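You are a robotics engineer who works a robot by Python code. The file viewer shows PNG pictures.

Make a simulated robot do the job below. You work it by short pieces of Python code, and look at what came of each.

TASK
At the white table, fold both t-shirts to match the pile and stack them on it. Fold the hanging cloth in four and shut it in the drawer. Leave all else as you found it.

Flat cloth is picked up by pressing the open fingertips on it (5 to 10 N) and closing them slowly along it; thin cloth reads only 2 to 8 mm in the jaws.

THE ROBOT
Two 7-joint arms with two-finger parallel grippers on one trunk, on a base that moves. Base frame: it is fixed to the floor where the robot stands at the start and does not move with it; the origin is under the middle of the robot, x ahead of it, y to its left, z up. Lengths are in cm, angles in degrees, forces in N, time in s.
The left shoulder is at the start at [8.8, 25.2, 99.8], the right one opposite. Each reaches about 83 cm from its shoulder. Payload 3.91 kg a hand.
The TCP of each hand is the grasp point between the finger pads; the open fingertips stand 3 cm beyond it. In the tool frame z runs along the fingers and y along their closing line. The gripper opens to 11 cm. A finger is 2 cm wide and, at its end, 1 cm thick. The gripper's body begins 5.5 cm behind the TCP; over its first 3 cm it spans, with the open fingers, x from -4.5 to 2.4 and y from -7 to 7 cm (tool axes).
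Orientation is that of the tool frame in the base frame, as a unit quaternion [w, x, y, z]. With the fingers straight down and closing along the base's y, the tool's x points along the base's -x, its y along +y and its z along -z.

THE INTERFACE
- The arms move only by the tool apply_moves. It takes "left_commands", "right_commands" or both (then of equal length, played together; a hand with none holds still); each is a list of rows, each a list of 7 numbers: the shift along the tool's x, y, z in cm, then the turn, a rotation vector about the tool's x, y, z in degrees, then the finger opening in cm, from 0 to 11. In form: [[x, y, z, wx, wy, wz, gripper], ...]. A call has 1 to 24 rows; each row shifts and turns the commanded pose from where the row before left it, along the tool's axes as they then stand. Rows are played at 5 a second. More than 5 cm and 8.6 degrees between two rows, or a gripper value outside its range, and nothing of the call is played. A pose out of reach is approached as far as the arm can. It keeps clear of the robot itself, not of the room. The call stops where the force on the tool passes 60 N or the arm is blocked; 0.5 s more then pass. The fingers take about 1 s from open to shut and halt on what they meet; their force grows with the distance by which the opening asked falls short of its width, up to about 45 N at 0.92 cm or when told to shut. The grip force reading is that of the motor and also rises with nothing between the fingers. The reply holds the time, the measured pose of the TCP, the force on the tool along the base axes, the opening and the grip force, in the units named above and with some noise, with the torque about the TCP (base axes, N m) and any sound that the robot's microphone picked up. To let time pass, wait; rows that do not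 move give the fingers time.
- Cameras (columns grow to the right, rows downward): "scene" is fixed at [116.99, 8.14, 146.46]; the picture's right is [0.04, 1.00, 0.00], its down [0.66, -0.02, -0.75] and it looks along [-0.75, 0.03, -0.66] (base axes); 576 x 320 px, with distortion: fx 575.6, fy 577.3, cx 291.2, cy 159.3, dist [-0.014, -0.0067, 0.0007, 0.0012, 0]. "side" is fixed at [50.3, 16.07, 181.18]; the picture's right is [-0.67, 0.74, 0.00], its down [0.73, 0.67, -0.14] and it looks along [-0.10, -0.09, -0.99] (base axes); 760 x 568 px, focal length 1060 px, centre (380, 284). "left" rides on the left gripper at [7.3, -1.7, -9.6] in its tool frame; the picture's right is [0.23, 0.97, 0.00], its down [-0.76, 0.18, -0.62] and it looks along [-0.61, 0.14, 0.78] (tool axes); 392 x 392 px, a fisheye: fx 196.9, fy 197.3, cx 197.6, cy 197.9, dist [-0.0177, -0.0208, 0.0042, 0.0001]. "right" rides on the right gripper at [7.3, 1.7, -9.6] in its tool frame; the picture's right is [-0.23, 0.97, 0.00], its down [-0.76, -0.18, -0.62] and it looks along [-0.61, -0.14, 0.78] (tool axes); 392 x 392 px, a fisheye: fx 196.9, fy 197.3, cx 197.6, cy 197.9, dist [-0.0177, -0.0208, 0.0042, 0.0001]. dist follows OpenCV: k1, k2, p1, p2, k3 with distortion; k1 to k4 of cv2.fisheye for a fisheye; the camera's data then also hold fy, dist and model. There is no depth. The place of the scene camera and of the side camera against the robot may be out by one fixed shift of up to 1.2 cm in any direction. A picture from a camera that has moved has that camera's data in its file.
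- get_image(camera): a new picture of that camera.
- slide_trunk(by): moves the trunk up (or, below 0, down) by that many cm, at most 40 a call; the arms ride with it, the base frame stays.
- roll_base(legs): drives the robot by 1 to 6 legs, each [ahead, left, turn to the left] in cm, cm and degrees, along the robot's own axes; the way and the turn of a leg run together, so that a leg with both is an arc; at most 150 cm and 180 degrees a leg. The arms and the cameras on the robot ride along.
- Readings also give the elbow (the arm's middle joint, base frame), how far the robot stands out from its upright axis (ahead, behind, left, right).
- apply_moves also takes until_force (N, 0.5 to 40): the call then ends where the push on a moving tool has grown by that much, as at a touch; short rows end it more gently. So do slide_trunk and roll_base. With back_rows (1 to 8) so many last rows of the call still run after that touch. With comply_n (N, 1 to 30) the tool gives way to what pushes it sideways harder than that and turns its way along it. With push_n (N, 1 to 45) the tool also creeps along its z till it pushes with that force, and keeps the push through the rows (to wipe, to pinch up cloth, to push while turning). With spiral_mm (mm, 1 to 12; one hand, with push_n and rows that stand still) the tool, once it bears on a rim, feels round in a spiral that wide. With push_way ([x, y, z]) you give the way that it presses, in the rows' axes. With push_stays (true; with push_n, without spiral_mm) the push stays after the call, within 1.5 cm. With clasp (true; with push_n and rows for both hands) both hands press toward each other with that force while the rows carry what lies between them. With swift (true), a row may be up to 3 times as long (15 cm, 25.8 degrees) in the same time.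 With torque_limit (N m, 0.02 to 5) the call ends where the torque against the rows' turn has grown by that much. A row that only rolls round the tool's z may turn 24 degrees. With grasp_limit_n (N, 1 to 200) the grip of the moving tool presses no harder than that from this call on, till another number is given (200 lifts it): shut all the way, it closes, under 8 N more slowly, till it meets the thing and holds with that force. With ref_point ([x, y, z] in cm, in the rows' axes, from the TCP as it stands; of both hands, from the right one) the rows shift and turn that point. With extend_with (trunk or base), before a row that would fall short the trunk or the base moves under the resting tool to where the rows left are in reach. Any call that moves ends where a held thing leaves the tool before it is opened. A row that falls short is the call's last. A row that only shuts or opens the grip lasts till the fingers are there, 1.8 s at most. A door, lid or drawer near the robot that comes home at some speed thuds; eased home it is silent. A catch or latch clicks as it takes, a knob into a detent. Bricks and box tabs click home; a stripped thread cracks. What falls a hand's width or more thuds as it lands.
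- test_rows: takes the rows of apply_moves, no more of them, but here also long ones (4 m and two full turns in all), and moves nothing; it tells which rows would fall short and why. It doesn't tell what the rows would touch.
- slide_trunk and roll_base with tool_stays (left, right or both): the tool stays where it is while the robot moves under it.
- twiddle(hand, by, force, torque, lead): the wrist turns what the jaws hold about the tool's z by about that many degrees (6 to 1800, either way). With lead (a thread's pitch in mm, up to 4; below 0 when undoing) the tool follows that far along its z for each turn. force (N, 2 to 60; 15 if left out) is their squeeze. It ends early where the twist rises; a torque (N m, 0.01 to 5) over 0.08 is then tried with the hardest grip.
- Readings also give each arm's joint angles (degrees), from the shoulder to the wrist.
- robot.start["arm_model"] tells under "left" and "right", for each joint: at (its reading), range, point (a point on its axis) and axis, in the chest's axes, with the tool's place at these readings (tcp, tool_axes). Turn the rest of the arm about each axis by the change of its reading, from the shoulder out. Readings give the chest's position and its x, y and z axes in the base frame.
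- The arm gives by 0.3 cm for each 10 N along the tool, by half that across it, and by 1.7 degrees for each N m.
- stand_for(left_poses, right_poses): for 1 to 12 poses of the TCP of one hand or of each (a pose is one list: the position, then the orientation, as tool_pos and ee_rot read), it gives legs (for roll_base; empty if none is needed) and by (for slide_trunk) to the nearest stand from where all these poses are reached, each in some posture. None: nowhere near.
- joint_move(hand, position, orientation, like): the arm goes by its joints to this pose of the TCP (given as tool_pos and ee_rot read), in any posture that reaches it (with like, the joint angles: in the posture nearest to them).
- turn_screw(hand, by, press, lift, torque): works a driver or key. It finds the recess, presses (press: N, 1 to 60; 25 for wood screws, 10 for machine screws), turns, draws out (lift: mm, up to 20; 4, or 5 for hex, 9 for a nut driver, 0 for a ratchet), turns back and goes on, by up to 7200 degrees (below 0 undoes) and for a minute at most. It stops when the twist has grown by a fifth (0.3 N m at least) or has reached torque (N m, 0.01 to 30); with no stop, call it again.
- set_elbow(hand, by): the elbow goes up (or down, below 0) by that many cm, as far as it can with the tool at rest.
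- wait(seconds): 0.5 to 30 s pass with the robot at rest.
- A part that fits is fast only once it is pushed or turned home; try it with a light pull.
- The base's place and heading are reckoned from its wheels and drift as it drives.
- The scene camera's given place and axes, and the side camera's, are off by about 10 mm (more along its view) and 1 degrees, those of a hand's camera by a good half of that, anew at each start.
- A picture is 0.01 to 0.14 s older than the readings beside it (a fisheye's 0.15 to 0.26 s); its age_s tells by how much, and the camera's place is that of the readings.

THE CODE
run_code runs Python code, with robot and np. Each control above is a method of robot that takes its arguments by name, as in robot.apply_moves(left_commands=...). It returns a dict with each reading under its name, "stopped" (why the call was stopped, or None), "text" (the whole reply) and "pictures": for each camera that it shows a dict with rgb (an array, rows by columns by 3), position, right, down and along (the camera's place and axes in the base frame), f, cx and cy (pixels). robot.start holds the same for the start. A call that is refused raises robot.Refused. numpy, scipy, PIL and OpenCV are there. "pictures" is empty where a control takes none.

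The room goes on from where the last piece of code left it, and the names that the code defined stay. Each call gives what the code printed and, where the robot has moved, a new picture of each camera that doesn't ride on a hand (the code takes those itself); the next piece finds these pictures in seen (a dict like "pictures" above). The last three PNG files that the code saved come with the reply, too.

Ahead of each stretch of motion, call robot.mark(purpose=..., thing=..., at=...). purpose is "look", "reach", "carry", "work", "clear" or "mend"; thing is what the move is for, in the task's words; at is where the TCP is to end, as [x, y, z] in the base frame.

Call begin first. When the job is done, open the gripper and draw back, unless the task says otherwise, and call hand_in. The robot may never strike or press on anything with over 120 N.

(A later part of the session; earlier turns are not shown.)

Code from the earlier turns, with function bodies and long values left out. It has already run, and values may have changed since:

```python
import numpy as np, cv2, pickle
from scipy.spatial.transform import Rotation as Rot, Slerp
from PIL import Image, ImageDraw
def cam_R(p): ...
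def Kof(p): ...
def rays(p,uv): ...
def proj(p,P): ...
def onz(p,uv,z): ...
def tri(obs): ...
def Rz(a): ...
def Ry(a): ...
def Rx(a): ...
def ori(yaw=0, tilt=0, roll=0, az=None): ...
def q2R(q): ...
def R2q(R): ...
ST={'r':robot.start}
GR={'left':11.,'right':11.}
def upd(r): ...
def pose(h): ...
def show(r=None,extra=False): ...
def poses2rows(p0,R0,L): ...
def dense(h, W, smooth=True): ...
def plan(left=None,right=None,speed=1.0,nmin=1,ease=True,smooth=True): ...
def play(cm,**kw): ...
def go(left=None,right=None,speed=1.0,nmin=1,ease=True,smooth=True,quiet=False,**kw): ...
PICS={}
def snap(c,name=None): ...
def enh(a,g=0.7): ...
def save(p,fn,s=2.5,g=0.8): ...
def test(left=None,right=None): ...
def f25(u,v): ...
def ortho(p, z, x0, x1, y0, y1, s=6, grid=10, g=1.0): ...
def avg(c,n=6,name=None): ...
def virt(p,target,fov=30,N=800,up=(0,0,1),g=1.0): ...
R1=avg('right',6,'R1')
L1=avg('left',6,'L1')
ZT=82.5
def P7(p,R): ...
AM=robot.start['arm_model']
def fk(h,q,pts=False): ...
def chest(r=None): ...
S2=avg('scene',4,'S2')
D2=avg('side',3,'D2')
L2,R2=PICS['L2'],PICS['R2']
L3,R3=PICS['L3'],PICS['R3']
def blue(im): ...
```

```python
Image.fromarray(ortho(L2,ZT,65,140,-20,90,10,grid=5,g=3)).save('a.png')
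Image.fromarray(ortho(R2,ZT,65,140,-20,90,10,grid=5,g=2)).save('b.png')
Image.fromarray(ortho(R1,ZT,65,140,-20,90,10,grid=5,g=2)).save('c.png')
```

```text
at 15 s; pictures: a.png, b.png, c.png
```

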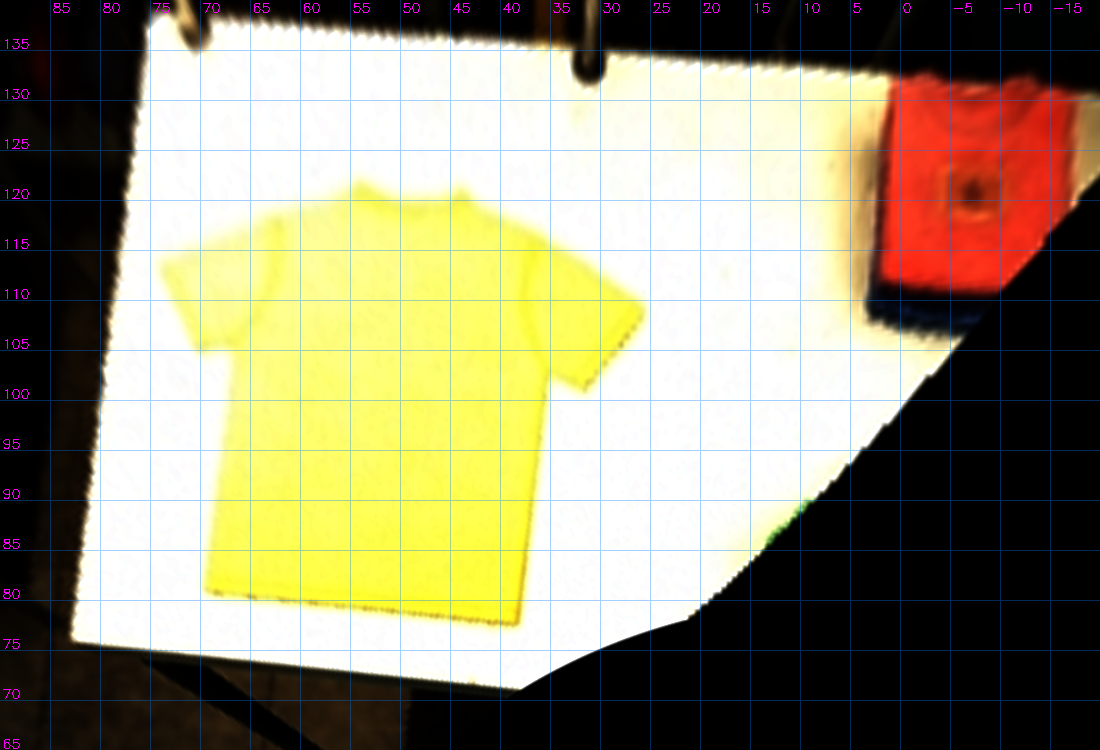

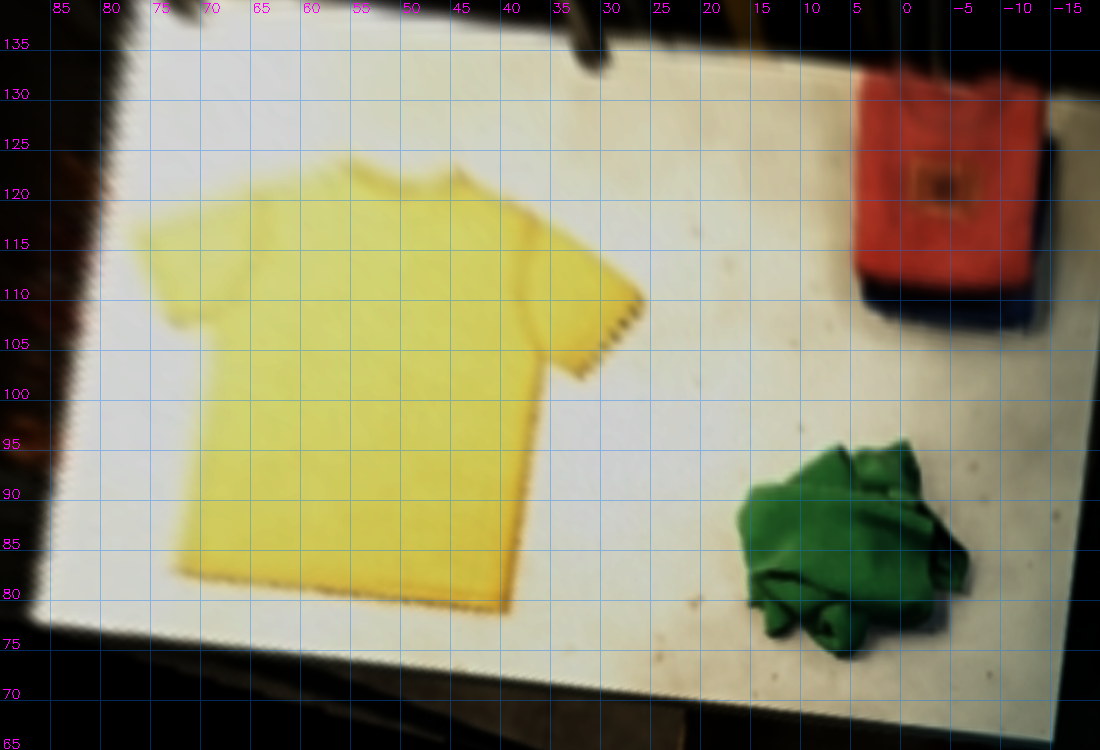

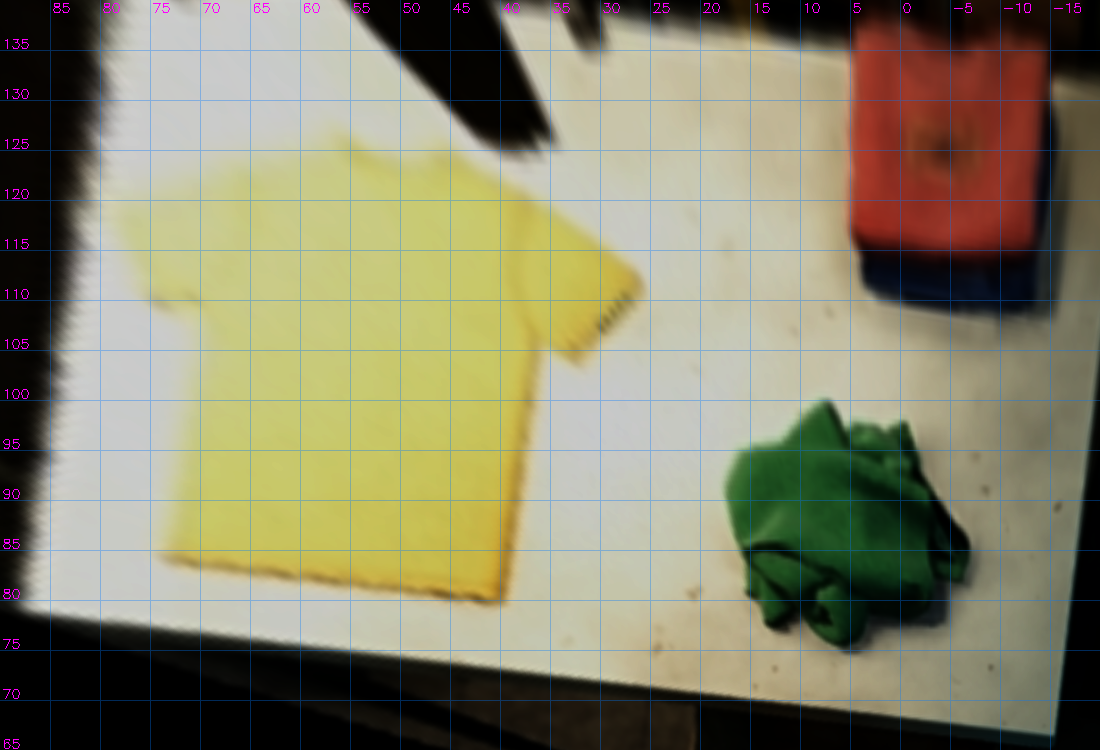

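```python
from scipy.optimize import least_squares
def o2px(p,c,r,s=10,x1=140,y1=90,z=82.5): return proj(p,[x1-(r+.5)/s,y1-(c+.5)/s,z])[0]
F={'L3':dict(hemR=(514,629),hemL=(186,594),cRt=(638,307),cRl=(576,387),apR=(540,370),cLl=(177,348),apL=(211,339),nL=(342,170),tNL=(47,640),pL=(168,22),sA=(739,483),sB=(592,501)),
'R3':dict(hemR=(514,616),cRt=(646,289),cRl=(582,372),apR=(544,353),cLt=(124,230),cLl=(166,324),apL=(208,316),nL=(346,145),nR=(455,155),pR=(586,30),sA=(745,471),sB=(596,488),sC=(700,602),sD=(665,658),sE=(782,677),tNR=(1067,720)),
'L2':dict(hemR=(519,626),hemL=(205,592),cRt=(646,311),cRl=(585,392),apR=(550,376),cLt=(160,266),cLl=(200,353),nL=(359,181),nR=(463,188),tNL=(72,641),pR=(589,68),pL=(195,36)),
'R2':dict(hemR=(509,614),hemL=(173,573),cRt=(647,298),cRl=(582,380),cLt=(132,234),cLl=(174,329),nL=(345,156),nR=(456,166),tNL=(33,619),tNR=(1052,741),sC=(695,603),sD=(659,657),sE=(774,676),sF=(990,675),sG=(1056,515),pR=(594,56)),
'R1':dict(hemR=(505,604),hemL=(161,559),cRt=(646,283),cRl=(578,366),tNR=(1055,735),sC=(693,594),sD=(657,648),sE=(775,668),sF=(991,667),sG=(1058,507),tNL=(18,608)),
'L1':dict(hemR=(621,750),hemL=(247,709),cRt=(772,374),cRl=(704,467),nL=(431,216),nR=(551,229),cLt=(195,320),tNL=(89,769),sC=(835,737),sD=(794,799),pR=(706,96))}
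OBS=[(n,k,o2px(PICS[n],*v,s=12 if n=='L1' else 10)) for n in F for k,v in F[n].items()]
def corr(p,c):
    q=dict(p); R=cam_R(p); q['position']=np.array(p['position'])+R@c[3:6]; R=R@Rot.from_rotvec(np.radians(c[:3])).as_matrix()
    q['right'],q['down'],q['along']=R.T; return q
def wshift(p,d):
    q=dict(p); M=Rz(d[2]); c=np.array([50,51,0.]); q['position']=M@(np.array(p['position'])-c)+c+[d[0],d[1],0]
    for k in('right','down','along'): q[k]=M@np.array(p[k])
    return q
names=sorted({k for _,k,_ in OBS}); pn=list(F)
X0=np.array([np.mean([onz(PICS[n],uv,82.5)[0,:2] for n,kk,uv in OBS if kk==k],0) for k in names])
def unpack(x): return x[:6],x[6:12],x[12:15],x[15],x[16:16+6*len(pn)].reshape(-1,6),x[16+6*len(pn):].reshape(-1,2)
def dz(k): return 0.35 if k[0] in 'hcan' else 0
def res(x):
    cl,cr,d,z,e,X=unpack(x); P={}
    for i,n in enumerate(pn):
        q=corr(corr(PICS[n],cl if n[0]=='L' else cr),e[i])
        P[n]=wshift(q,d) if n[1] in '12' else q
    r=[(proj(P[n],[*X[names.index(k)],z+dz(k)])[0]-uv)/0.6 for n,k,uv in OBS]
    sg=np.array([.6]*3+[.4]*3)
    return np.r_[np.ravel(r),cl/sg,cr/sg,d/[1,1,.5],(e/np.array([.12]*3+[.15]*3)).ravel()]
x0=np.r_[np.zeros(15),82.5,np.zeros(6*len(pn)),X0.ravel()]
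s=least_squares(res,x0,loss='soft_l1'); cl,cr,d,z,e,X=unpack(s.x)
print(cl,cr,d,z); print('rms px',np.sqrt(np.mean(res(s.x)[:2*len(OBS)]**2))*.6)
cov=np.linalg.inv(s.jac.T@s.jac); print(np.sqrt(np.diag(cov))[:16])
for k,v in zip(names,X): print(k,v,end='; ')
```

```text
[-0.87 -0.05  0.38 -1.08  1.09  0.21] [-0.87  0.   -0.53  0.34 -0.32  0.11] [-0.16 -0.19  0.55] 83.16575974885986
rms px 0.5392440996826663
[0.29 0.31 0.25 0.68 0.59 0.33 0.28 0.28 0.21 0.54 0.49 0.32 0.51 0.37 0.19 0.59]
apL [107.81  67.98]; apR [104.51  35.42]; cLl [106.95  71.44]; cLt [116.08  75.62]; cRl [102.74  31.75]; cRt [110.9   25.57]; hemL [82.48 70.45]; hemR [78.96 38.21]; nL [124.71  54.94]; nR [123.86  44.41]; pL [140.51  72.49]; pR [136.64  31.59]; sA [93.23 15.72]; sB [91.49 30.3 ]; sC [80.39 20.15]; sD [75.   23.56]; sE [73.22 12.14]; sF [73.71 -9.03]; sG [ 89.87 -15.47]; tNL [77.77 84.5 ]; tNR [ 67.21 -15.34];
at 15 s; pictures: none, as the robot has not moved
```

```python
def tool2w(h,P,r=None):
    r=r or ST['r']; return np.array(r[h+'_tool_pos'])+np.array(P)@q2R(r[h+'_ee_rot']).T
ims=[]
for h,p,c in (('left',L3,cl),('right',R3,cr)):
    w=ST['r'][h+'_grip_width']/2; S=6
    im=np.array(Image.fromarray(enh(p['rgb'],.55)).resize((392*S,392*S),Image.BICUBIC))
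    for q,col in ((p,(255,0,0)),(corr(p,c),(0,0,255))):
        for sg in(-1,1):
            pts=tool2w(h,[[1,sg*w,-3],[1,sg*w,3],[-1,sg*w,3],[-1,sg*w,-3],[-1,sg*w,3],[1,sg*w,3],[1,sg*(w+1),3],[1,sg*(w+1),1]])
            cv2.polylines(im,[((proj(q,pts)+.5)*S).astype(np.int32)],False,col,1)
    ims.append(im[120*S:260*S,80*S:310*S])
Image.fromarray(ims[0]).save('a.png'); Image.fromarray(ims[1]).save('b.png')
```

```text
at 15 s; pictures: a.png, b.png
```

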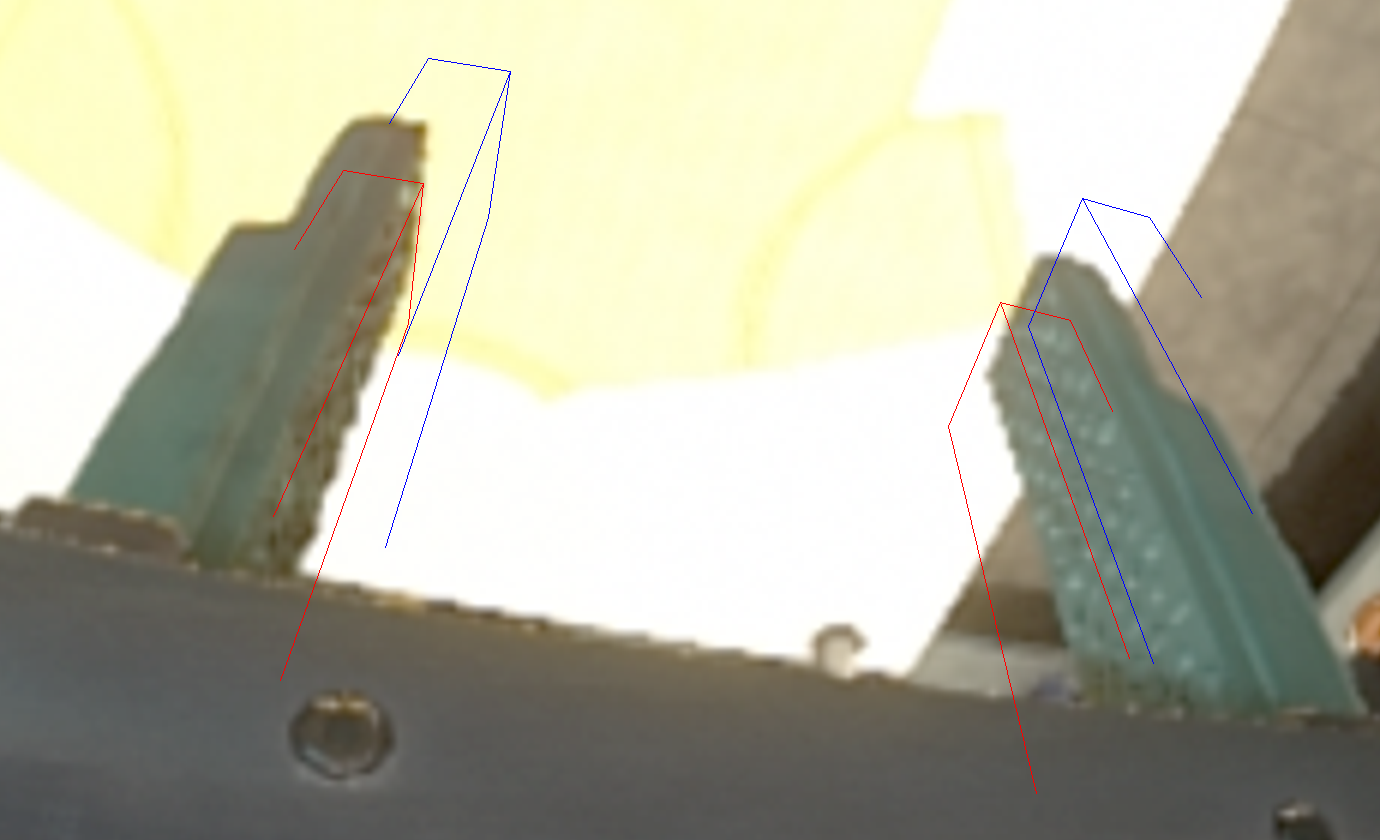

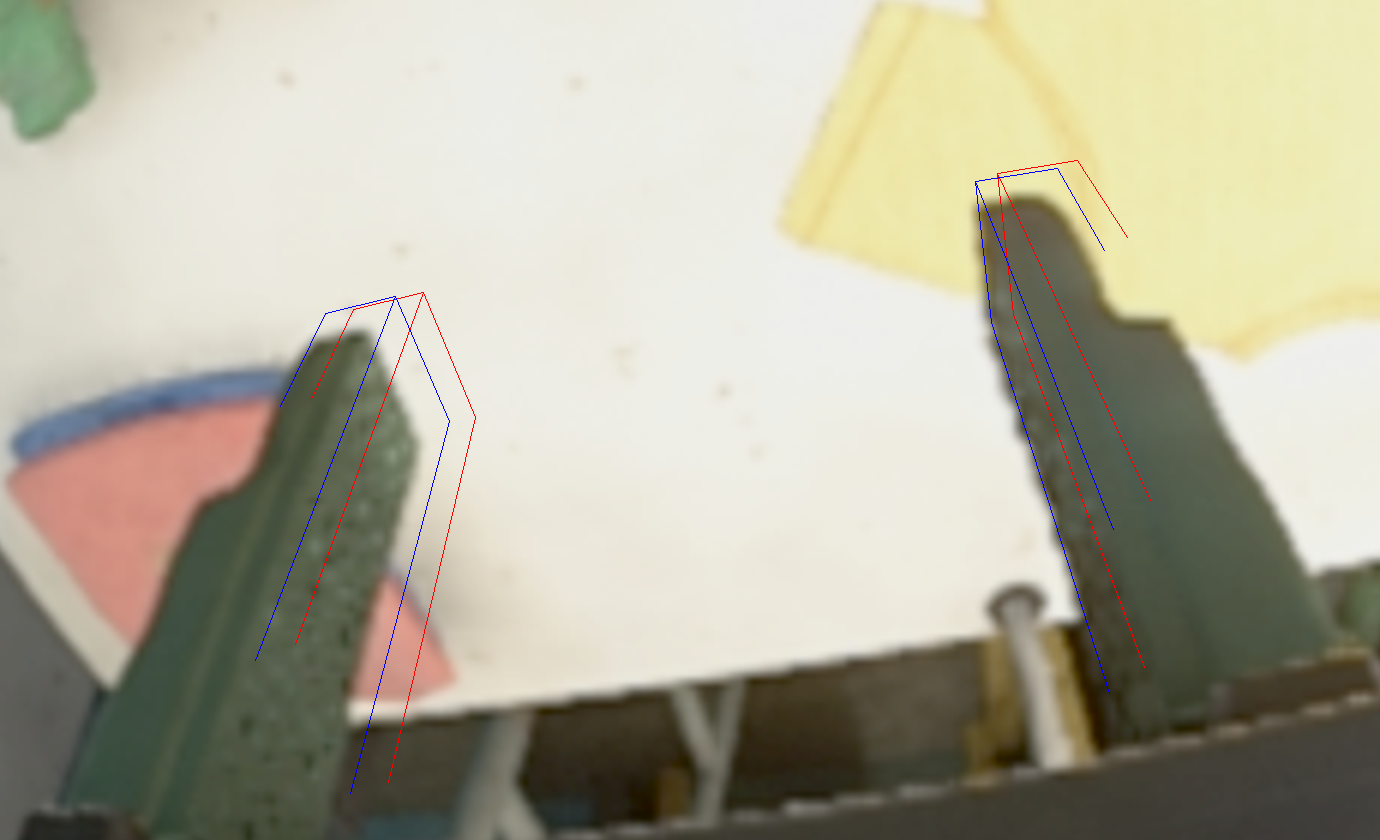

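```python
r3=ST['r']
def cpx(u,v): return np.array([(u+.5)/6+80-.5,(v+.5)/6+120-.5])
FT=[('left',-1,1,cpx(428,123)),('left',1,1,cpx(1037,257)),('left',1,-1,cpx(987,372)),('right',-1,1,cpx(368,331)),('right',-1,-1,cpx(420,443)),('right',1,1,cpx(976,203))]
def res2(x):
    cl,cr=x[:6],x[6:12]; a,gp,zt=x[-3:]; out=[]
    for h,sy,sx,uv in FT:
        q=corr(L3,cl) if h=='left' else corr(R3,cr); w=r3[h+'_grip_width']/2+gp
        out+=list((proj(q,tool2w(h,[sx*a,sy*w,zt],r3))[0]-uv)/.6)
    return np.r_[res(x[:-3]),out,(a-.95)/.1,gp/.15,(zt-3)/.1]
s2=least_squares(res2,np.r_[s.x,.95,0,3]); cl,cr,d,z,e,X=unpack(s2.x[:-3])
print(cl,cr,d,z,s2.x[-3:]); print('rms px',np.sqrt(np.mean(res(s2.x[:-3])[:2*len(OBS)]**2))*.6, res2(s2.x)[-15:])
cov=np.linalg.inv(s2.jac.T@s2.jac); print(np.sqrt(np.diag(cov))[:16]); print(e)
PT=dict(zip(names,X))
for k,v in PT.items(): print(k,v,end='; ')
CC={'left':cl.copy(),'right':cr.copy()}
def look(c,name=None,n=3):
    p=avg(c,n); p['raw']=dict(p)
    if c in CC: p=corr(p,CC[c])
    p['st']=ST['r']
    if name: PICS[name]=p
    return p
ZT=z
```

```text
[-0.98 -0.08  0.23 -0.28  0.4   0.46] [-0.55  0.22 -0.51  0.47 -0.57  0.44] [-0.3  -0.53  0.79] 82.44463063645128 [0.92 0.11 2.98]
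rms px 0.44186769748772625 [ 0.19  0.92  0.15 -1.16 -0.07 -0.11 -0.23 -1.01 -0.2   0.15  0.3   0.97 -0.27  0.73 -0.23]
[0.2  0.23 0.17 0.07 0.08 0.23 0.2  0.18 0.14 0.05 0.08 0.23 0.28 0.27 0.15 0.29]
[[-0.06  0.04 -0.12 -0.14  0.05  0.09]
 [ 0.04 -0.07  0.11  0.1  -0.26  0.08]
 [-0.02 -0.06  0.09 -0.    0.09 -0.03]
 [-0.13 -0.02 -0.06 -0.03  0.13  0.09]
 [ 0.08  0.12 -0.12  0.01 -0.04 -0.07]
 [ 0.02 -0.01  0.08  0.01  0.08 -0.03]]
apL [107.62  68.61]; apR [104.36  35.89]; cLl [106.74  72.1 ]; cLt [115.95  76.33]; cRl [102.62  32.19]; cRt [110.8   26.03]; hemL [82.16 70.96]; hemR [78.76 38.64]; nL [124.6   55.56]; nR [123.72  44.97]; pL [140.44  73.24]; pR [136.47  32.15]; sA [93.09 16.12]; sB [91.32 30.73]; sC [80.31 20.52]; sD [74.89 23.92]; sE [73.22 12.42]; sF [74.04 -8.95]; sG [ 90.3  -15.29]; tNL [77.37 84.99]; tNR [ 67.8  -15.45];
at 15 s; pictures: none, as the robot has not moved
```

```python
CP={}
for i,n in enumerate(pn):
    q=corr(corr(PICS[n],cl if n[0]=='L' else cr),e[i]); CP[n]=wshift(q,d) if n[1] in '12' else q
ctr=tri([(CP[n],o2px(PICS[n],*v)) for n,v in dict(L2=(973,192),R2=(945,187),L3=(993,203),R1=(943,152)).items()]); print(ctr)
zp=ctr[0][2]
Image.fromarray(np.hstack([ortho(CP[n],zp,100,135,-20,10,15,grid=5,g=1.3) for n in ('R2','L2','R3')])).save('a.png')
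```

```text
(array([118.35,  -3.96,  86.1 ]), [0.17, 0.21, 0.13, 0.15])
at 15 s; pictures: a.png
```

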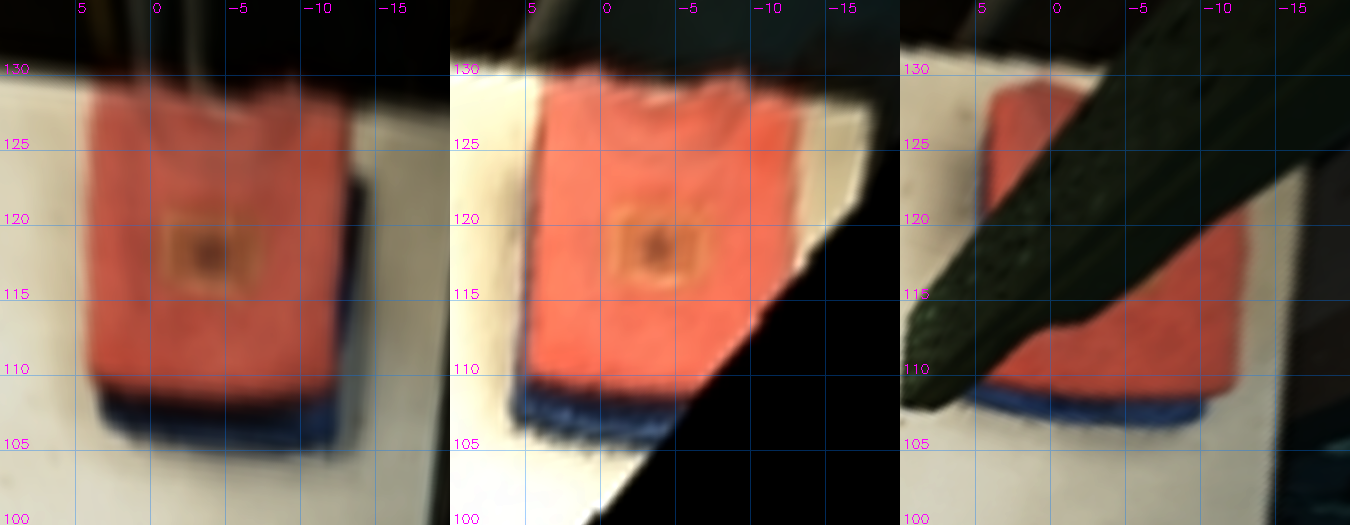

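```python
STD=('clock','left_','right_','trunk travel','robot x','stands out','chest ','at ')
def remarks(r): return [l for l in r['text'].split('\n') if not l.startswith(STD)]
_show=show
def show(r=None,extra=False):
    r=r or ST['r']; _show(r,extra); rm=remarks(r)
    if rm: print('  >>',rm)
def ik(h,p,R,q0,ch=None,it=60):
    c,C=ch or chest(); pt=C.T@(np.array(p)-c); Rt=C.T@R; rg=np.array(AM[h]['range']); q=np.clip(np.array(q0,float),rg[:,0],rg[:,1])
    for _ in range(it):
        T,RT,PP,AA=fk(h,q,True); e=np.r_[(pt-T)/20,Rot.from_matrix(Rt@RT.T).as_rotvec()]
        if np.linalg.norm(e)<2e-3: break
        J=np.vstack([np.cross(AA,T-PP).T/20,AA.T]); dq=J.T@np.linalg.solve(J@J.T+.01*np.eye(6),e)
        q=np.clip(q+np.degrees(dq)*min(1,.5/np.abs(dq).max()),rg[:,0],rg[:,1])
    return q,np.linalg.norm(e),c+C@PP[3]
def iks(h,p,R,n=30,ch=None):
    rg=np.array(AM[h]['range']); rs=np.random.RandomState(0); out=[]
    for _ in range(n):
        q,e,el=ik(h,p,R,rs.uniform(rg[:,0],rg[:,1]),ch)
        if e<5e-3: out.append((np.minimum(q-rg[:,0],rg[:,1]-q).min(),q,el))
    return sorted(out,key=lambda t:-t[0])
class Fr:
    def __init__(s,o,az): s.o=np.array(o,float); s.az=az; s.u=Rz(az)[:,0]; s.v=Rz(az)[:,1]
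    def __call__(s,u,v,h=0): return np.array([*s.o[:2],ZT])+u*s.u+v*s.v+[0,0,h]
    def inv(s,P): d=np.array([P[0]-s.o[0],P[1]-s.o[1],0]); return np.array([d@s.u,d@s.v])
Y=Fr((80.46,54.8),-5.9)
for h,uv in (('left',(3,-15)),('right',(30.5,-22.5))):
    for yaw in (-96,-6,84):
        S=iks(h,Y(*uv,3),ori(yaw),20); print(h,yaw,len(S))
        for m,q,el in S[:4]: print('    ',round(m),q.round(),el.round())
```

```text
left -96 2
     10 [ 128.   -7. -117.  105.  -85.   59. -162.] [ 90.  65. 120.]
     0 [  83.   -0.  -80.  105. -120.  107. -172.] [87. 69. 97.]
left -6 4
     0 [  74.   -3.  -72.  105. -130.  115.  -88.] [83. 68. 93.]
     0 [  74.   -3.  -72.  105. -130.  115.  -88.] [83. 68. 93.]
     0 [  74.   -3.  -72.  105. -130.  115.  -88.] [83. 68. 93.]
     0 [  74.   -3.  -72.  105. -130.  115.  -88.] [83. 68. 93.]
left 84 8
     22 [ 112.   -1. -104.  105.  -97.   77.   18.] [ 91.  68. 112.]
     10 [ 119.   -4. -110.  105.   88.  -69. -162.] [ 91.  67. 115.]
     4 [  79.   -1.  -76.  105. -125.  111.    5.] [85. 69. 95.]
     0 [  83.   -0.  -80.  105.   60. -107. -172.] [87. 69. 97.]
right -96 12
     30 [ 103.   22.  -85.   68. -101.   85.  -44.] [ 83.  12. 108.]
     16 [  89.   18.  -59.   68. -122.   99.  -50.] [ 82.  14. 101.]
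     1 [  72.  -17.    7.   68.  -18. -114.   89.] [79. 32. 95.]
     1 [  75.    1.  -20.   68. -163.  114.  -70.] [80. 23. 95.]
right -6 11
     15 [  88.   18.  -57.   68.   56. -100.   39.] [ 82.  14. 101.]
     14 [  87.   17.  -55.   68.   54. -101.   39.] [ 82.  15. 100.]
     14 [  87.   17.  -54.   68. -127.  101. -142.] [ 81.  15. 100.]
     10 [  84.   14.  -47.   68.   47. -105.   36.] [81. 16. 99.]
right 84 9
     15 [  89.   18.  -58.   68.   57. -100.  -50.] [ 82.  14. 101.]
     15 [ 127.   14. -132.   68.  -62.   59.  132.] [ 85.  16. 119.]
     14 [  87.   17.  -56.   68.   55. -101.  -51.] [ 82.  15. 101.]
     11 [  84.   14.  -48.   68. -133.  104.  126.] [81. 16. 99.]
at 15 s; pictures: none, as the robot has not moved
```

```python
tgtL=Y(4,-13,14); q1,e1,el=ik('left',tgtL,ori(-96),[112,-1,-104,105,83,-77,18]); print(q1,e1,el)
q0=np.array(ST['r']['left_joint angles']); c,C=chest()
for t in np.linspace(0,1,9):
    T,RT,PP,AA=fk('left',q0+(q1-q0)*t,True); print(round(t,2),c+C@T,(C@RT)[:,2],'elbow',c+C@PP[3])
test(right=[(Y(30.5,-22.5,13),ori(-96))])
test(left=[(tgtL,ori(-96))])
```

```text
[122.17   3.82 -93.66 109.68  94.72 -84.89  15.8 ] 4.3894630165812195e-05 [ 91.7   70.99 117.93]
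0.0 [ 95.54  59.21 115.84] [ 0.07  0.01 -1.  ] elbow [ 86.33  88.23 128.41]
0.12 [ 99.5   75.51 118.32] [ 0.17  0.09 -0.98] elbow [ 77.65  97.67 130.83]
0.25 [ 97.95  89.29 116.24] [ 0.18  0.01 -0.98] elbow [ 69.34 104.77 126.56]
0.38 [ 96.03  94.5  108.5 ] [ 0.15 -0.21 -0.96] elbow [ 65.32 108.09 117.32]
0.5 [ 97.07  88.63 100.24] [ 0.09 -0.47 -0.88] elbow [ 67.65 106.82 107.25]
0.62 [98.7  74.29 97.  ] [-0.07 -0.62 -0.78] elbow [ 75.26 101.14 100.98]
0.75 [96.11 57.76 98.6 ] [-0.24 -0.58 -0.78] elbow [ 84.49  92.17 101.33]
0.88 [88.87 45.62 99.61] [-0.26 -0.34 -0.9 ] elbow [ 90.94  81.58 107.98]
1.0 [83.1  41.46 96.44] [ 0. -0. -1.] elbow [ 91.7   70.99 117.93]
every row is in reach
left hand would fall short: row 1 (row 1: joint 2 at its end (1 is at the shoulder); short by 28.7 cm and 90.0 degrees; another posture of the arm reaches the last pose; with extend_with the robot looks for a place from which the rows are in reach)
at 15 s; pictures: scene, side
```

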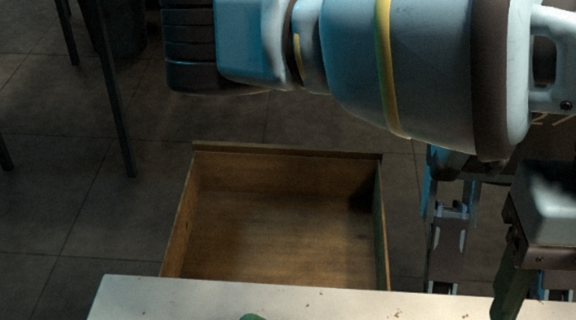

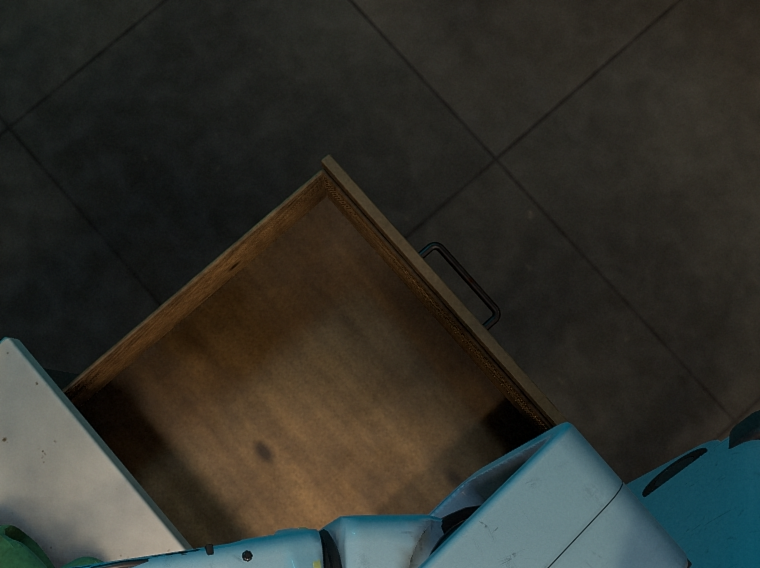

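```python
robot.mark(purpose="reach",thing="yellow t-shirt, right sleeve and hem corner",at=list(Y(30.3,-21.6,12)))
go(right=[(Y(30.3,-21.6,12),ori(-96),4)])
try:
    r=upd(robot.joint_move(hand='left',position=list(map(float,Y(3.3,-15,13))),orientation=R2q(ori(-96)),like=[122,4,-94,110,95,-85,16])); show(extra=True)
except robot.Refused as ex: print('refused',ex)
save(look('left','L4'),'a.png',g=1); save(look('right','R4'),'b.png',g=1)
```

```text
t 17.6 stopped: None
  left [ 95.48  59.21 115.9 ] z [ 0.07  0.01 -1.  ] y [0.08 1.   0.01] F [0.0, 0.1, 0.3] w 7.25 gf 0.1
  right [108.31  30.2   94.46] z [ 0. -0. -1.] y [ 0.99 -0.11  0.  ] F [0.1, 0.2, -0.1] w 4.0 gf 0.0
  >> ["right joints allow a turn about the tool's z of: [210.0, -130.0]"]
refused it found no way there; nothing moved
at 18 s; pictures: scene, side, a.png, b.png
```

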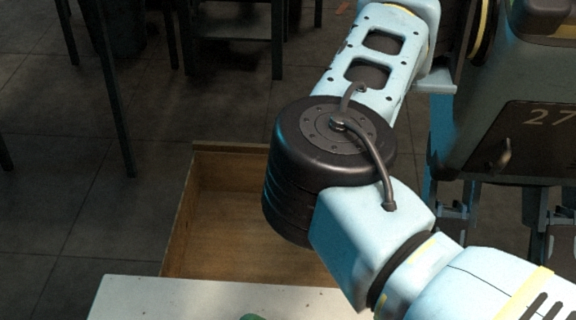

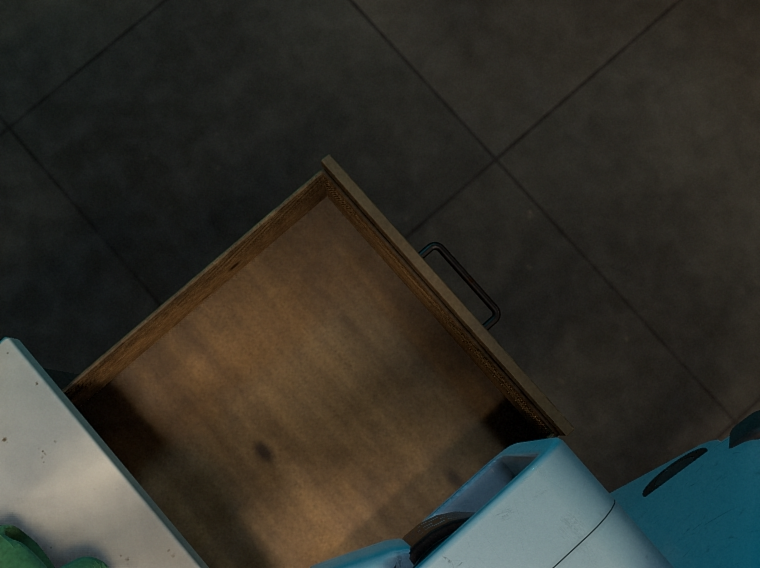

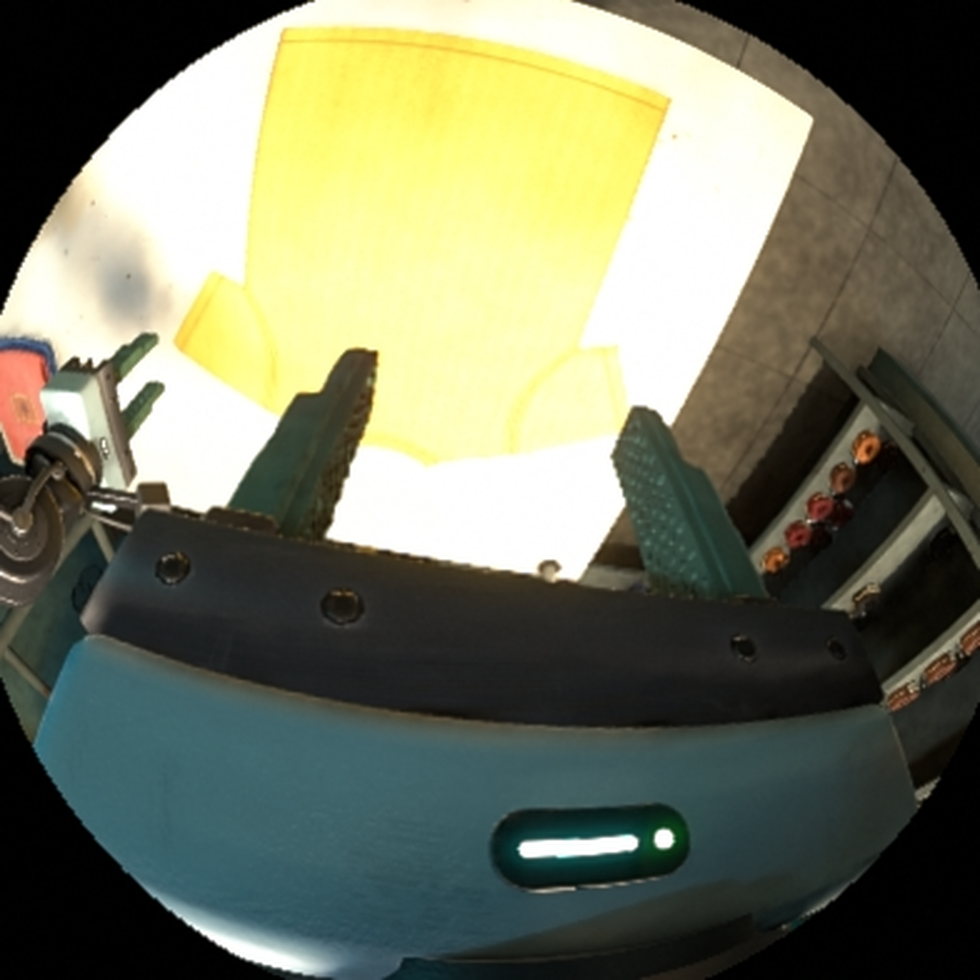

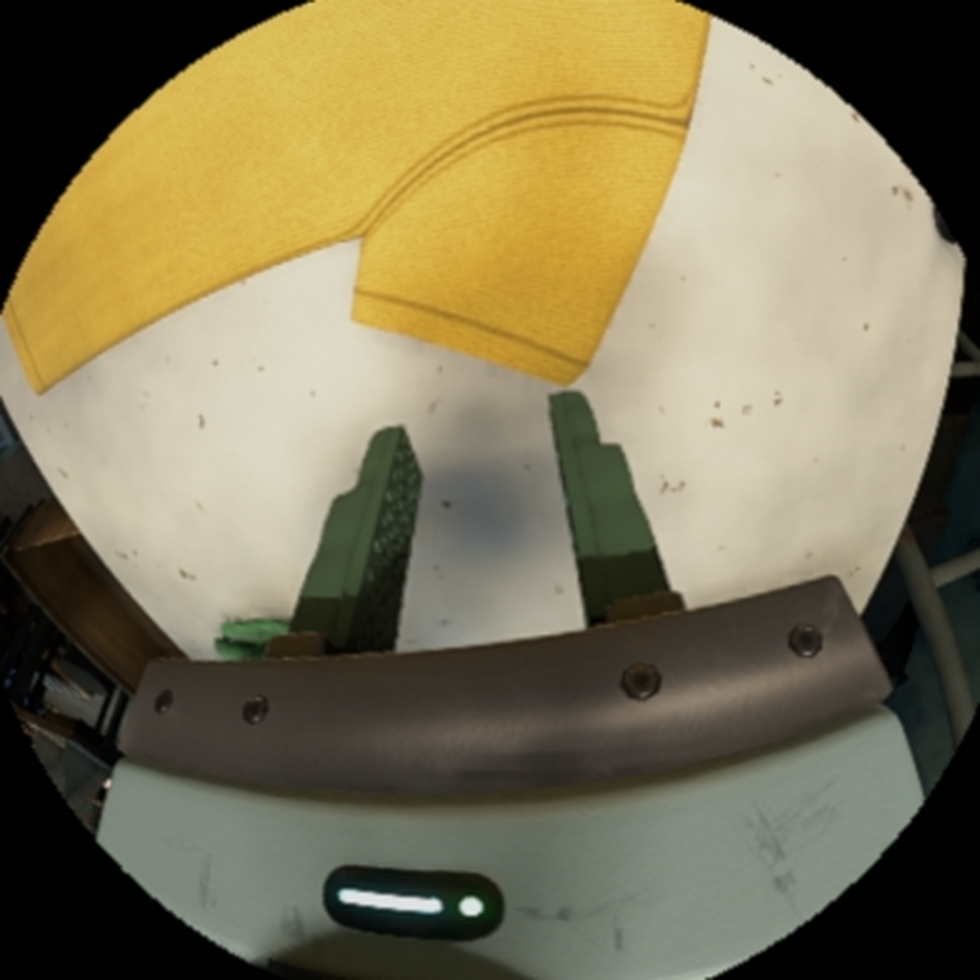

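```python
import time
q0=np.array(ST['r']['left_joint angles']); c,C=chest(); p0=pose('left')[0]
def dev(h,q0,q1):
    P=np.array([c+C@fk(h,q0+(q1-q0)*t)[0] for t in np.linspace(0,1,11)]); a,b=P[0],P[-1]; d=b-a
    t=np.clip((P-a)@d/(d@d),0,1); return np.linalg.norm(P-(a+t[:,None]*d),axis=1).max(), P[:,2].min()-min(a[2],b[2])
res_=[]
for x in (84,92,100):
  for y in (50,60,70,80):
    for z_ in (97,105):
      for qs in ([122,4,-94,110,95,-85,16],[90,30,-60,110,80,-100,30]):
        q,e_,el=ik('left',(x,y,z_),ori(-96),qs)
        if e_<5e-3: res_.append((dev('left',q0,q),(x,y,z_),q.round()))
for r_ in sorted(res_,key=lambda t:t[0][0])[:30]: print(np.round(r_[0],1),r_[1],r_[2])
```

```text
[16.3  0. ] (84, 80, 105) [  91.   76.  -41.  140.  106. -110.  -25.]
[18.  0.] (92, 80, 105) [  95.   67.  -47.  125.   97. -114.  -33.]
[18.6  0. ] (84, 80, 105) [ 132.   81.  -85.  140.  108. -101.  -28.]
[19.1  0. ] (84, 80, 97) [ 81.  81. -50. 144.  92. -98. -29.]
[19.3 -0.2] (92, 80, 105) [ 131.   72.  -88.  125.  103. -100.  -36.]
[21.4  0. ] (92, 80, 97) [  86.   71.  -53.  128.   88. -103.  -36.]
[22.5 -1.2] (100, 80, 105) [129.  63. -90. 108.  99. -99. -45.]
[22.8 -1.1] (100, 80, 105) [ 100.   59.  -53.  108.   89. -115.  -43.]
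[22.9  0. ] (84, 80, 97) [126.  83. -97. 144.  93. -91. -29.]
[23.1 -0.4] (84, 70, 105) [ 100.   52.  -50.  140.  105. -115.   -1.]
[23.8  0. ] (92, 80, 97) [125.  74. -98. 128.  93. -89. -36.]
[23.9  0. ] (84, 70, 105) [131.  60. -85. 140. 109. -96.  -8.]
[25.2  0. ] (100, 80, 97) [  91.   61.  -56.  110.   83. -105.  -45.]
[25.5 -0.4] (92, 70, 105) [130.  56. -88. 125. 104. -97. -20.]
[25.5 -1.2] (92, 70, 105) [ 102.   50.  -55.  125.   97. -115.  -16.]
[25.8 -0.1] (100, 80, 97) [124.  65. -97. 110.  93. -89. -44.]
[25.9  0. ] (84, 70, 97) [  89.   56.  -57.  143.   89. -108.   -6.]
[27.  0.] (84, 70, 97) [125.  60. -96. 143.  94. -87.  -7.]
[28.3 -0.2] (92, 70, 97) [  92.   53.  -59.  127.   85. -108.  -19.]
[28.8  0. ] (92, 70, 97) [124.  57. -97. 128.  94. -87. -19.]
[28.9 -2. ] (100, 70, 105) [129.  50. -90. 108. 101. -97. -31.]
[30.3 -2.7] (100, 70, 105) [ 104.   45.  -58.  108.   89. -115.  -30.]
[31.  0.] (84, 60, 105) [130.  38. -85. 133. 108. -92.   6.]
[31.5 -0.4] (100, 70, 97) [123.  51. -96. 110.  94. -88. -31.]
[32.  0.] (84, 60, 97) [124.  38. -95. 136.  94. -86.   8.]
[32. -1.] (100, 70, 97) [  95.   47.  -61.  110.   81. -107.  -32.]
[32.2 -2.2] (84, 60, 105) [ 105.   31.  -59.  133.  101. -115.   12.]
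[33.  0.] (84, 50, 105) [130.  19. -85. 120. 106. -91.  12.]
[33.3 -1.3] (84, 60, 97) [  94.   34.  -65.  136.   86. -112.    8.]
[33.8 -0.8] (92, 60, 105) [129.  38. -88. 119. 104. -94.  -8.]
at 18 s; pictures: none, as the robot has not moved
```

```python
robot.mark(purpose="reach",thing="yellow t-shirt, right hem corner",at=list(Y(3.3,-15,12)))
ok=False
for pos,lk in (((92,80,105),[125,70,-82,125,103,-101,-36]),((88,82,108),[120,78,-72,132,105,-103,-32])):
    try:
        r=upd(robot.joint_move(hand='left',position=list(map(float,pos)),orientation=R2q(ori(-96)),like=lk)); show(extra=True); ok=True; break
    except robot.Refused as ex: print('refused',ex)
if ok:
    GR['left']=ST['r']['left_grip_width']
    t=test(left=[(Y(8,5,17),ori(-96)),(Y(3.3,-15,11),ori(-96),4)])
    if 'every row' in t['text']:
        go(left=[(Y(8,5,17),ori(-96)),(Y(3.3,-15,11),ori(-96),4)]); show(extra=True)
        L4=look('left','L4'); R4=PICS['R4']
        save(L4,'a.png',g=1)
        Image.fromarray(np.hstack([ortho(L4,ZT+.3,68,98,25,55,20,grid=5,g=1.3),ortho(R4,ZT+.3,93,123,15,45,20,grid=5)])).save('b.png')
```

```text
t 24.2 stopped: None
  left [ 92.03  80.03 104.94] z [-0.  0. -1.] y [ 0.99 -0.11 -0.  ] F [0.2, 0.1, 0.2] w 7.25 gf 0.0
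     J [121.7, 72.0, -78.4, 125.0, 101.5, -103.1, -35.3] elb [75.01, 104.6, 116.5]
  right [108.28  30.18  94.47] z [ 0. -0. -1.] y [ 0.99 -0.11  0.  ] F [0.0, 0.0, 0.0] w 4.0 gf 0.1
     J [120.2, 22.6, -99.6, 71.8, -83.9, 83.8, -41.7] elb [83.63, 11.82, 116.52]
  base [49.51, 51.1, -6.4] chest [54.13, 50.59, 115.47] trunk [-40.8, 10.6] out [66.0, 29.0, 63.0, 43.0]
every row is in reach
t 26.7 stopped: None
  left [82.29 39.46 93.65] z [ 0.  0. -1.] y [ 0.99 -0.1   0.  ] F [0.3, 0.2, 0.0] w 4.03 gf 0.1
  right [108.3   30.21  94.51] z [ 0. -0. -1.] y [ 0.99 -0.11  0.  ] F [0.2, 0.1, 0.1] w 4.0 gf 0.2
  >> ["left joints allow a turn about the tool's z of: [180.0, -160.0]"]
t 26.7 stopped: None
  left [82.29 39.46 93.65] z [ 0.  0. -1.] y [ 0.99 -0.1   0.  ] F [0.3, 0.2, 0.0] w 4.03 gf 0.1
     J [112.8, 0.3, -90.4, 106.8, 86.7, -90.5, 17.1] elb [91.4, 68.9, 112.51]
  right [108.3   30.21  94.51] z [ 0. -0. -1.] y [ 0.99 -0.11  0.  ] F [0.2, 0.1, 0.1] w 4.0 gf 0.2
     J [120.5, 22.6, -99.5, 71.9, -83.8, 83.9, -41.6] elb [83.72, 11.8, 116.4]
  base [49.51, 51.1, -6.4] chest [54.16, 50.59, 115.35] trunk [-40.8, 10.6] out [66.0, 29.0, 31.0, 43.0]
  >> ["left joints allow a turn about the tool's z of: [180.0, -160.0]"]
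at 27 s; pictures: scene, side, a.png, b.png
```

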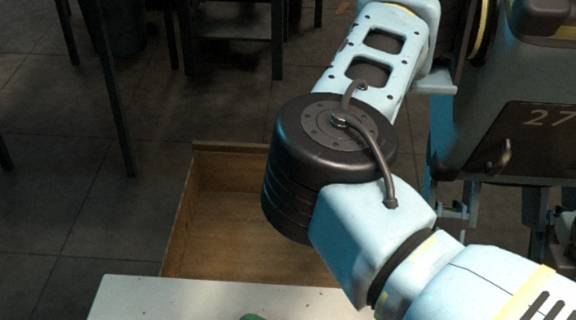

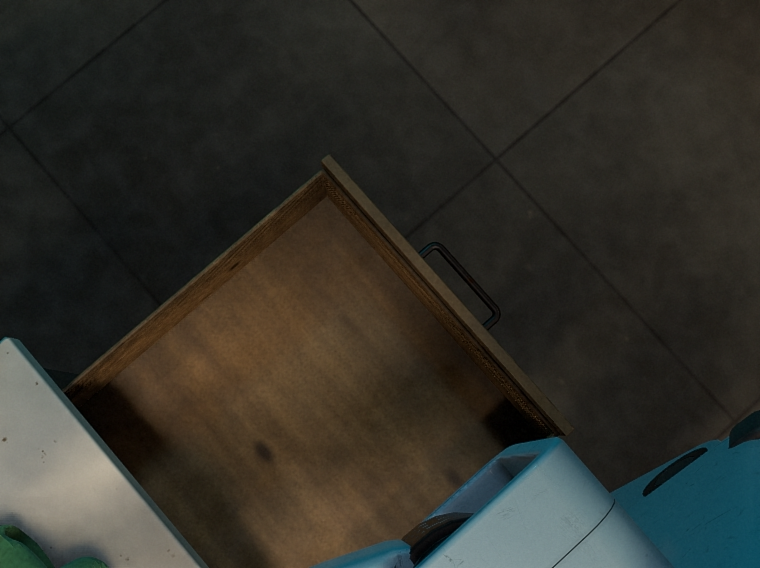

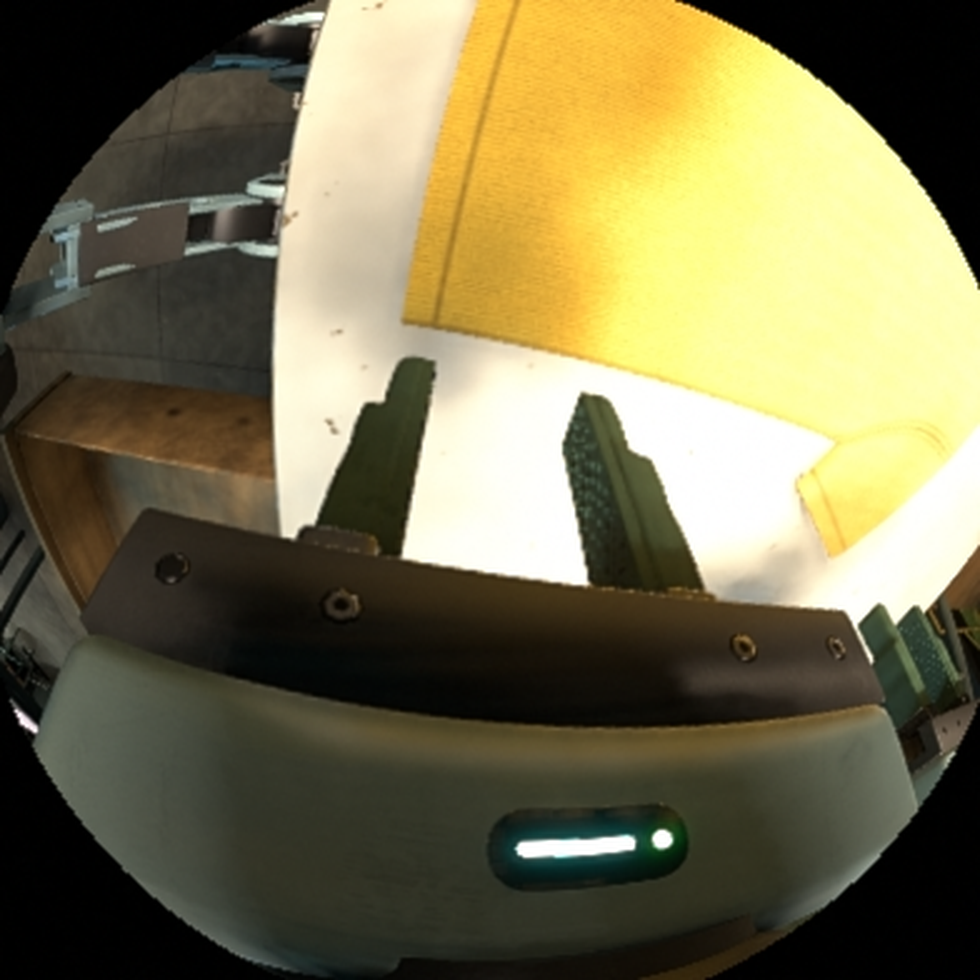

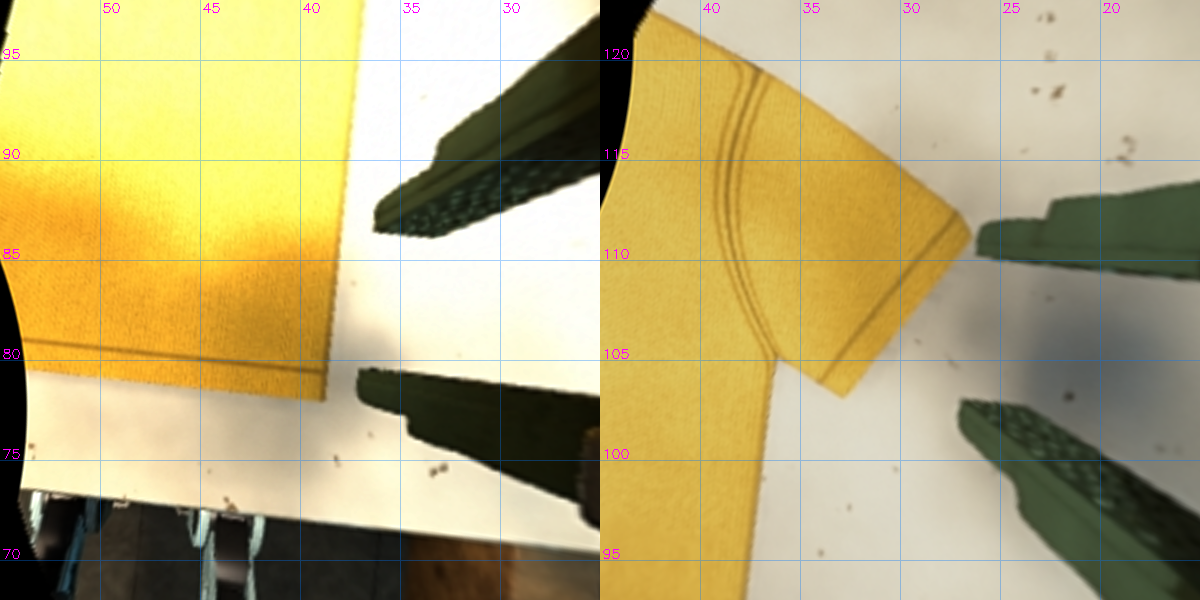

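```python
def still(h,n,g=None): return [[0,0,0,0,0,0,GR[h] if g is None else g]]*n
def press(hands,N=7,n=6,**kw):
    r=play({h+'_commands':still(h,n) for h in hands},push_n=N,**kw); show(r); return r
def pinch(shifts,N=7,step=0.5,**kw):
    # shifts: hand -> world shift made while the fingers close
    n=int(np.ceil(max(GR[h] for h in shifts)/step)); cm={}
    for h,s_ in shifts.items():
        d=pose(h)[1].T@np.array(s_,float)/n
        cm[h+'_commands']=[[*map(float,d),0,0,0,float(g)] for g in np.linspace(GR[h],0,n+1)[1:]]+still(h,2,0.)
    r=play(cm,push_n=N,**kw); show(r); return r
OFF={'left':np.array([-.75,.15,0]),'right':np.array([.5,.55,0])}
robot.mark(purpose="reach",thing="yellow t-shirt, right sleeve and hem corner",at=list(Y(3.2,-15,3)))
go(left=[(Y(3.2,-15,4.2)+OFF['left'],ori(-96),4)],right=[(Y(30.3,-21.6,4.2)+OFF['right'],ori(-96),4)],speed=.6)
press(['left','right'],7,7)
Image.fromarray(np.hstack([look('left',n=1)['rgb'],look('right',n=1)['rgb']])).resize((1568,784),Image.LANCZOS).save('a.png')
```

```text
t 27.8 stopped: None
  left [81.39 39.68 86.61] z [-0. -0. -1.] y [ 0.99 -0.1   0.  ] F [0.3, -0.1, 0.0] w 4.03 gf 0.0
  right [108.9   30.73  86.62] z [-0. -0. -1.] y [ 1.  -0.1 -0. ] F [-0.1, 0.1, 0.2] w 4.0 gf 0.0
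  >> ["left joints allow a turn about the tool's z of: [190.0, -160.0]", "right joints allow a turn about the tool's z of: [210.0, -120.0]"]
t 29.4 stopped: None
  left [81.34 39.66 85.24] z [-0. -0. -1.] y [ 0.99 -0.1   0.  ] F [1.0, 0.8, 7.5] w 4.0 gf 0.1
  right [108.91  30.73  85.47] z [-0. -0. -1.] y [ 1.  -0.1 -0. ] F [-0.6, -1.2, 8.0] w 4.0 gf 0.0
  >> ["left joints allow a turn about the tool's z of: [190.0, -170.0]", "right joints allow a turn about the tool's z of: [210.0, -120.0]"]
at 29 s; pictures: scene, side, a.png
```

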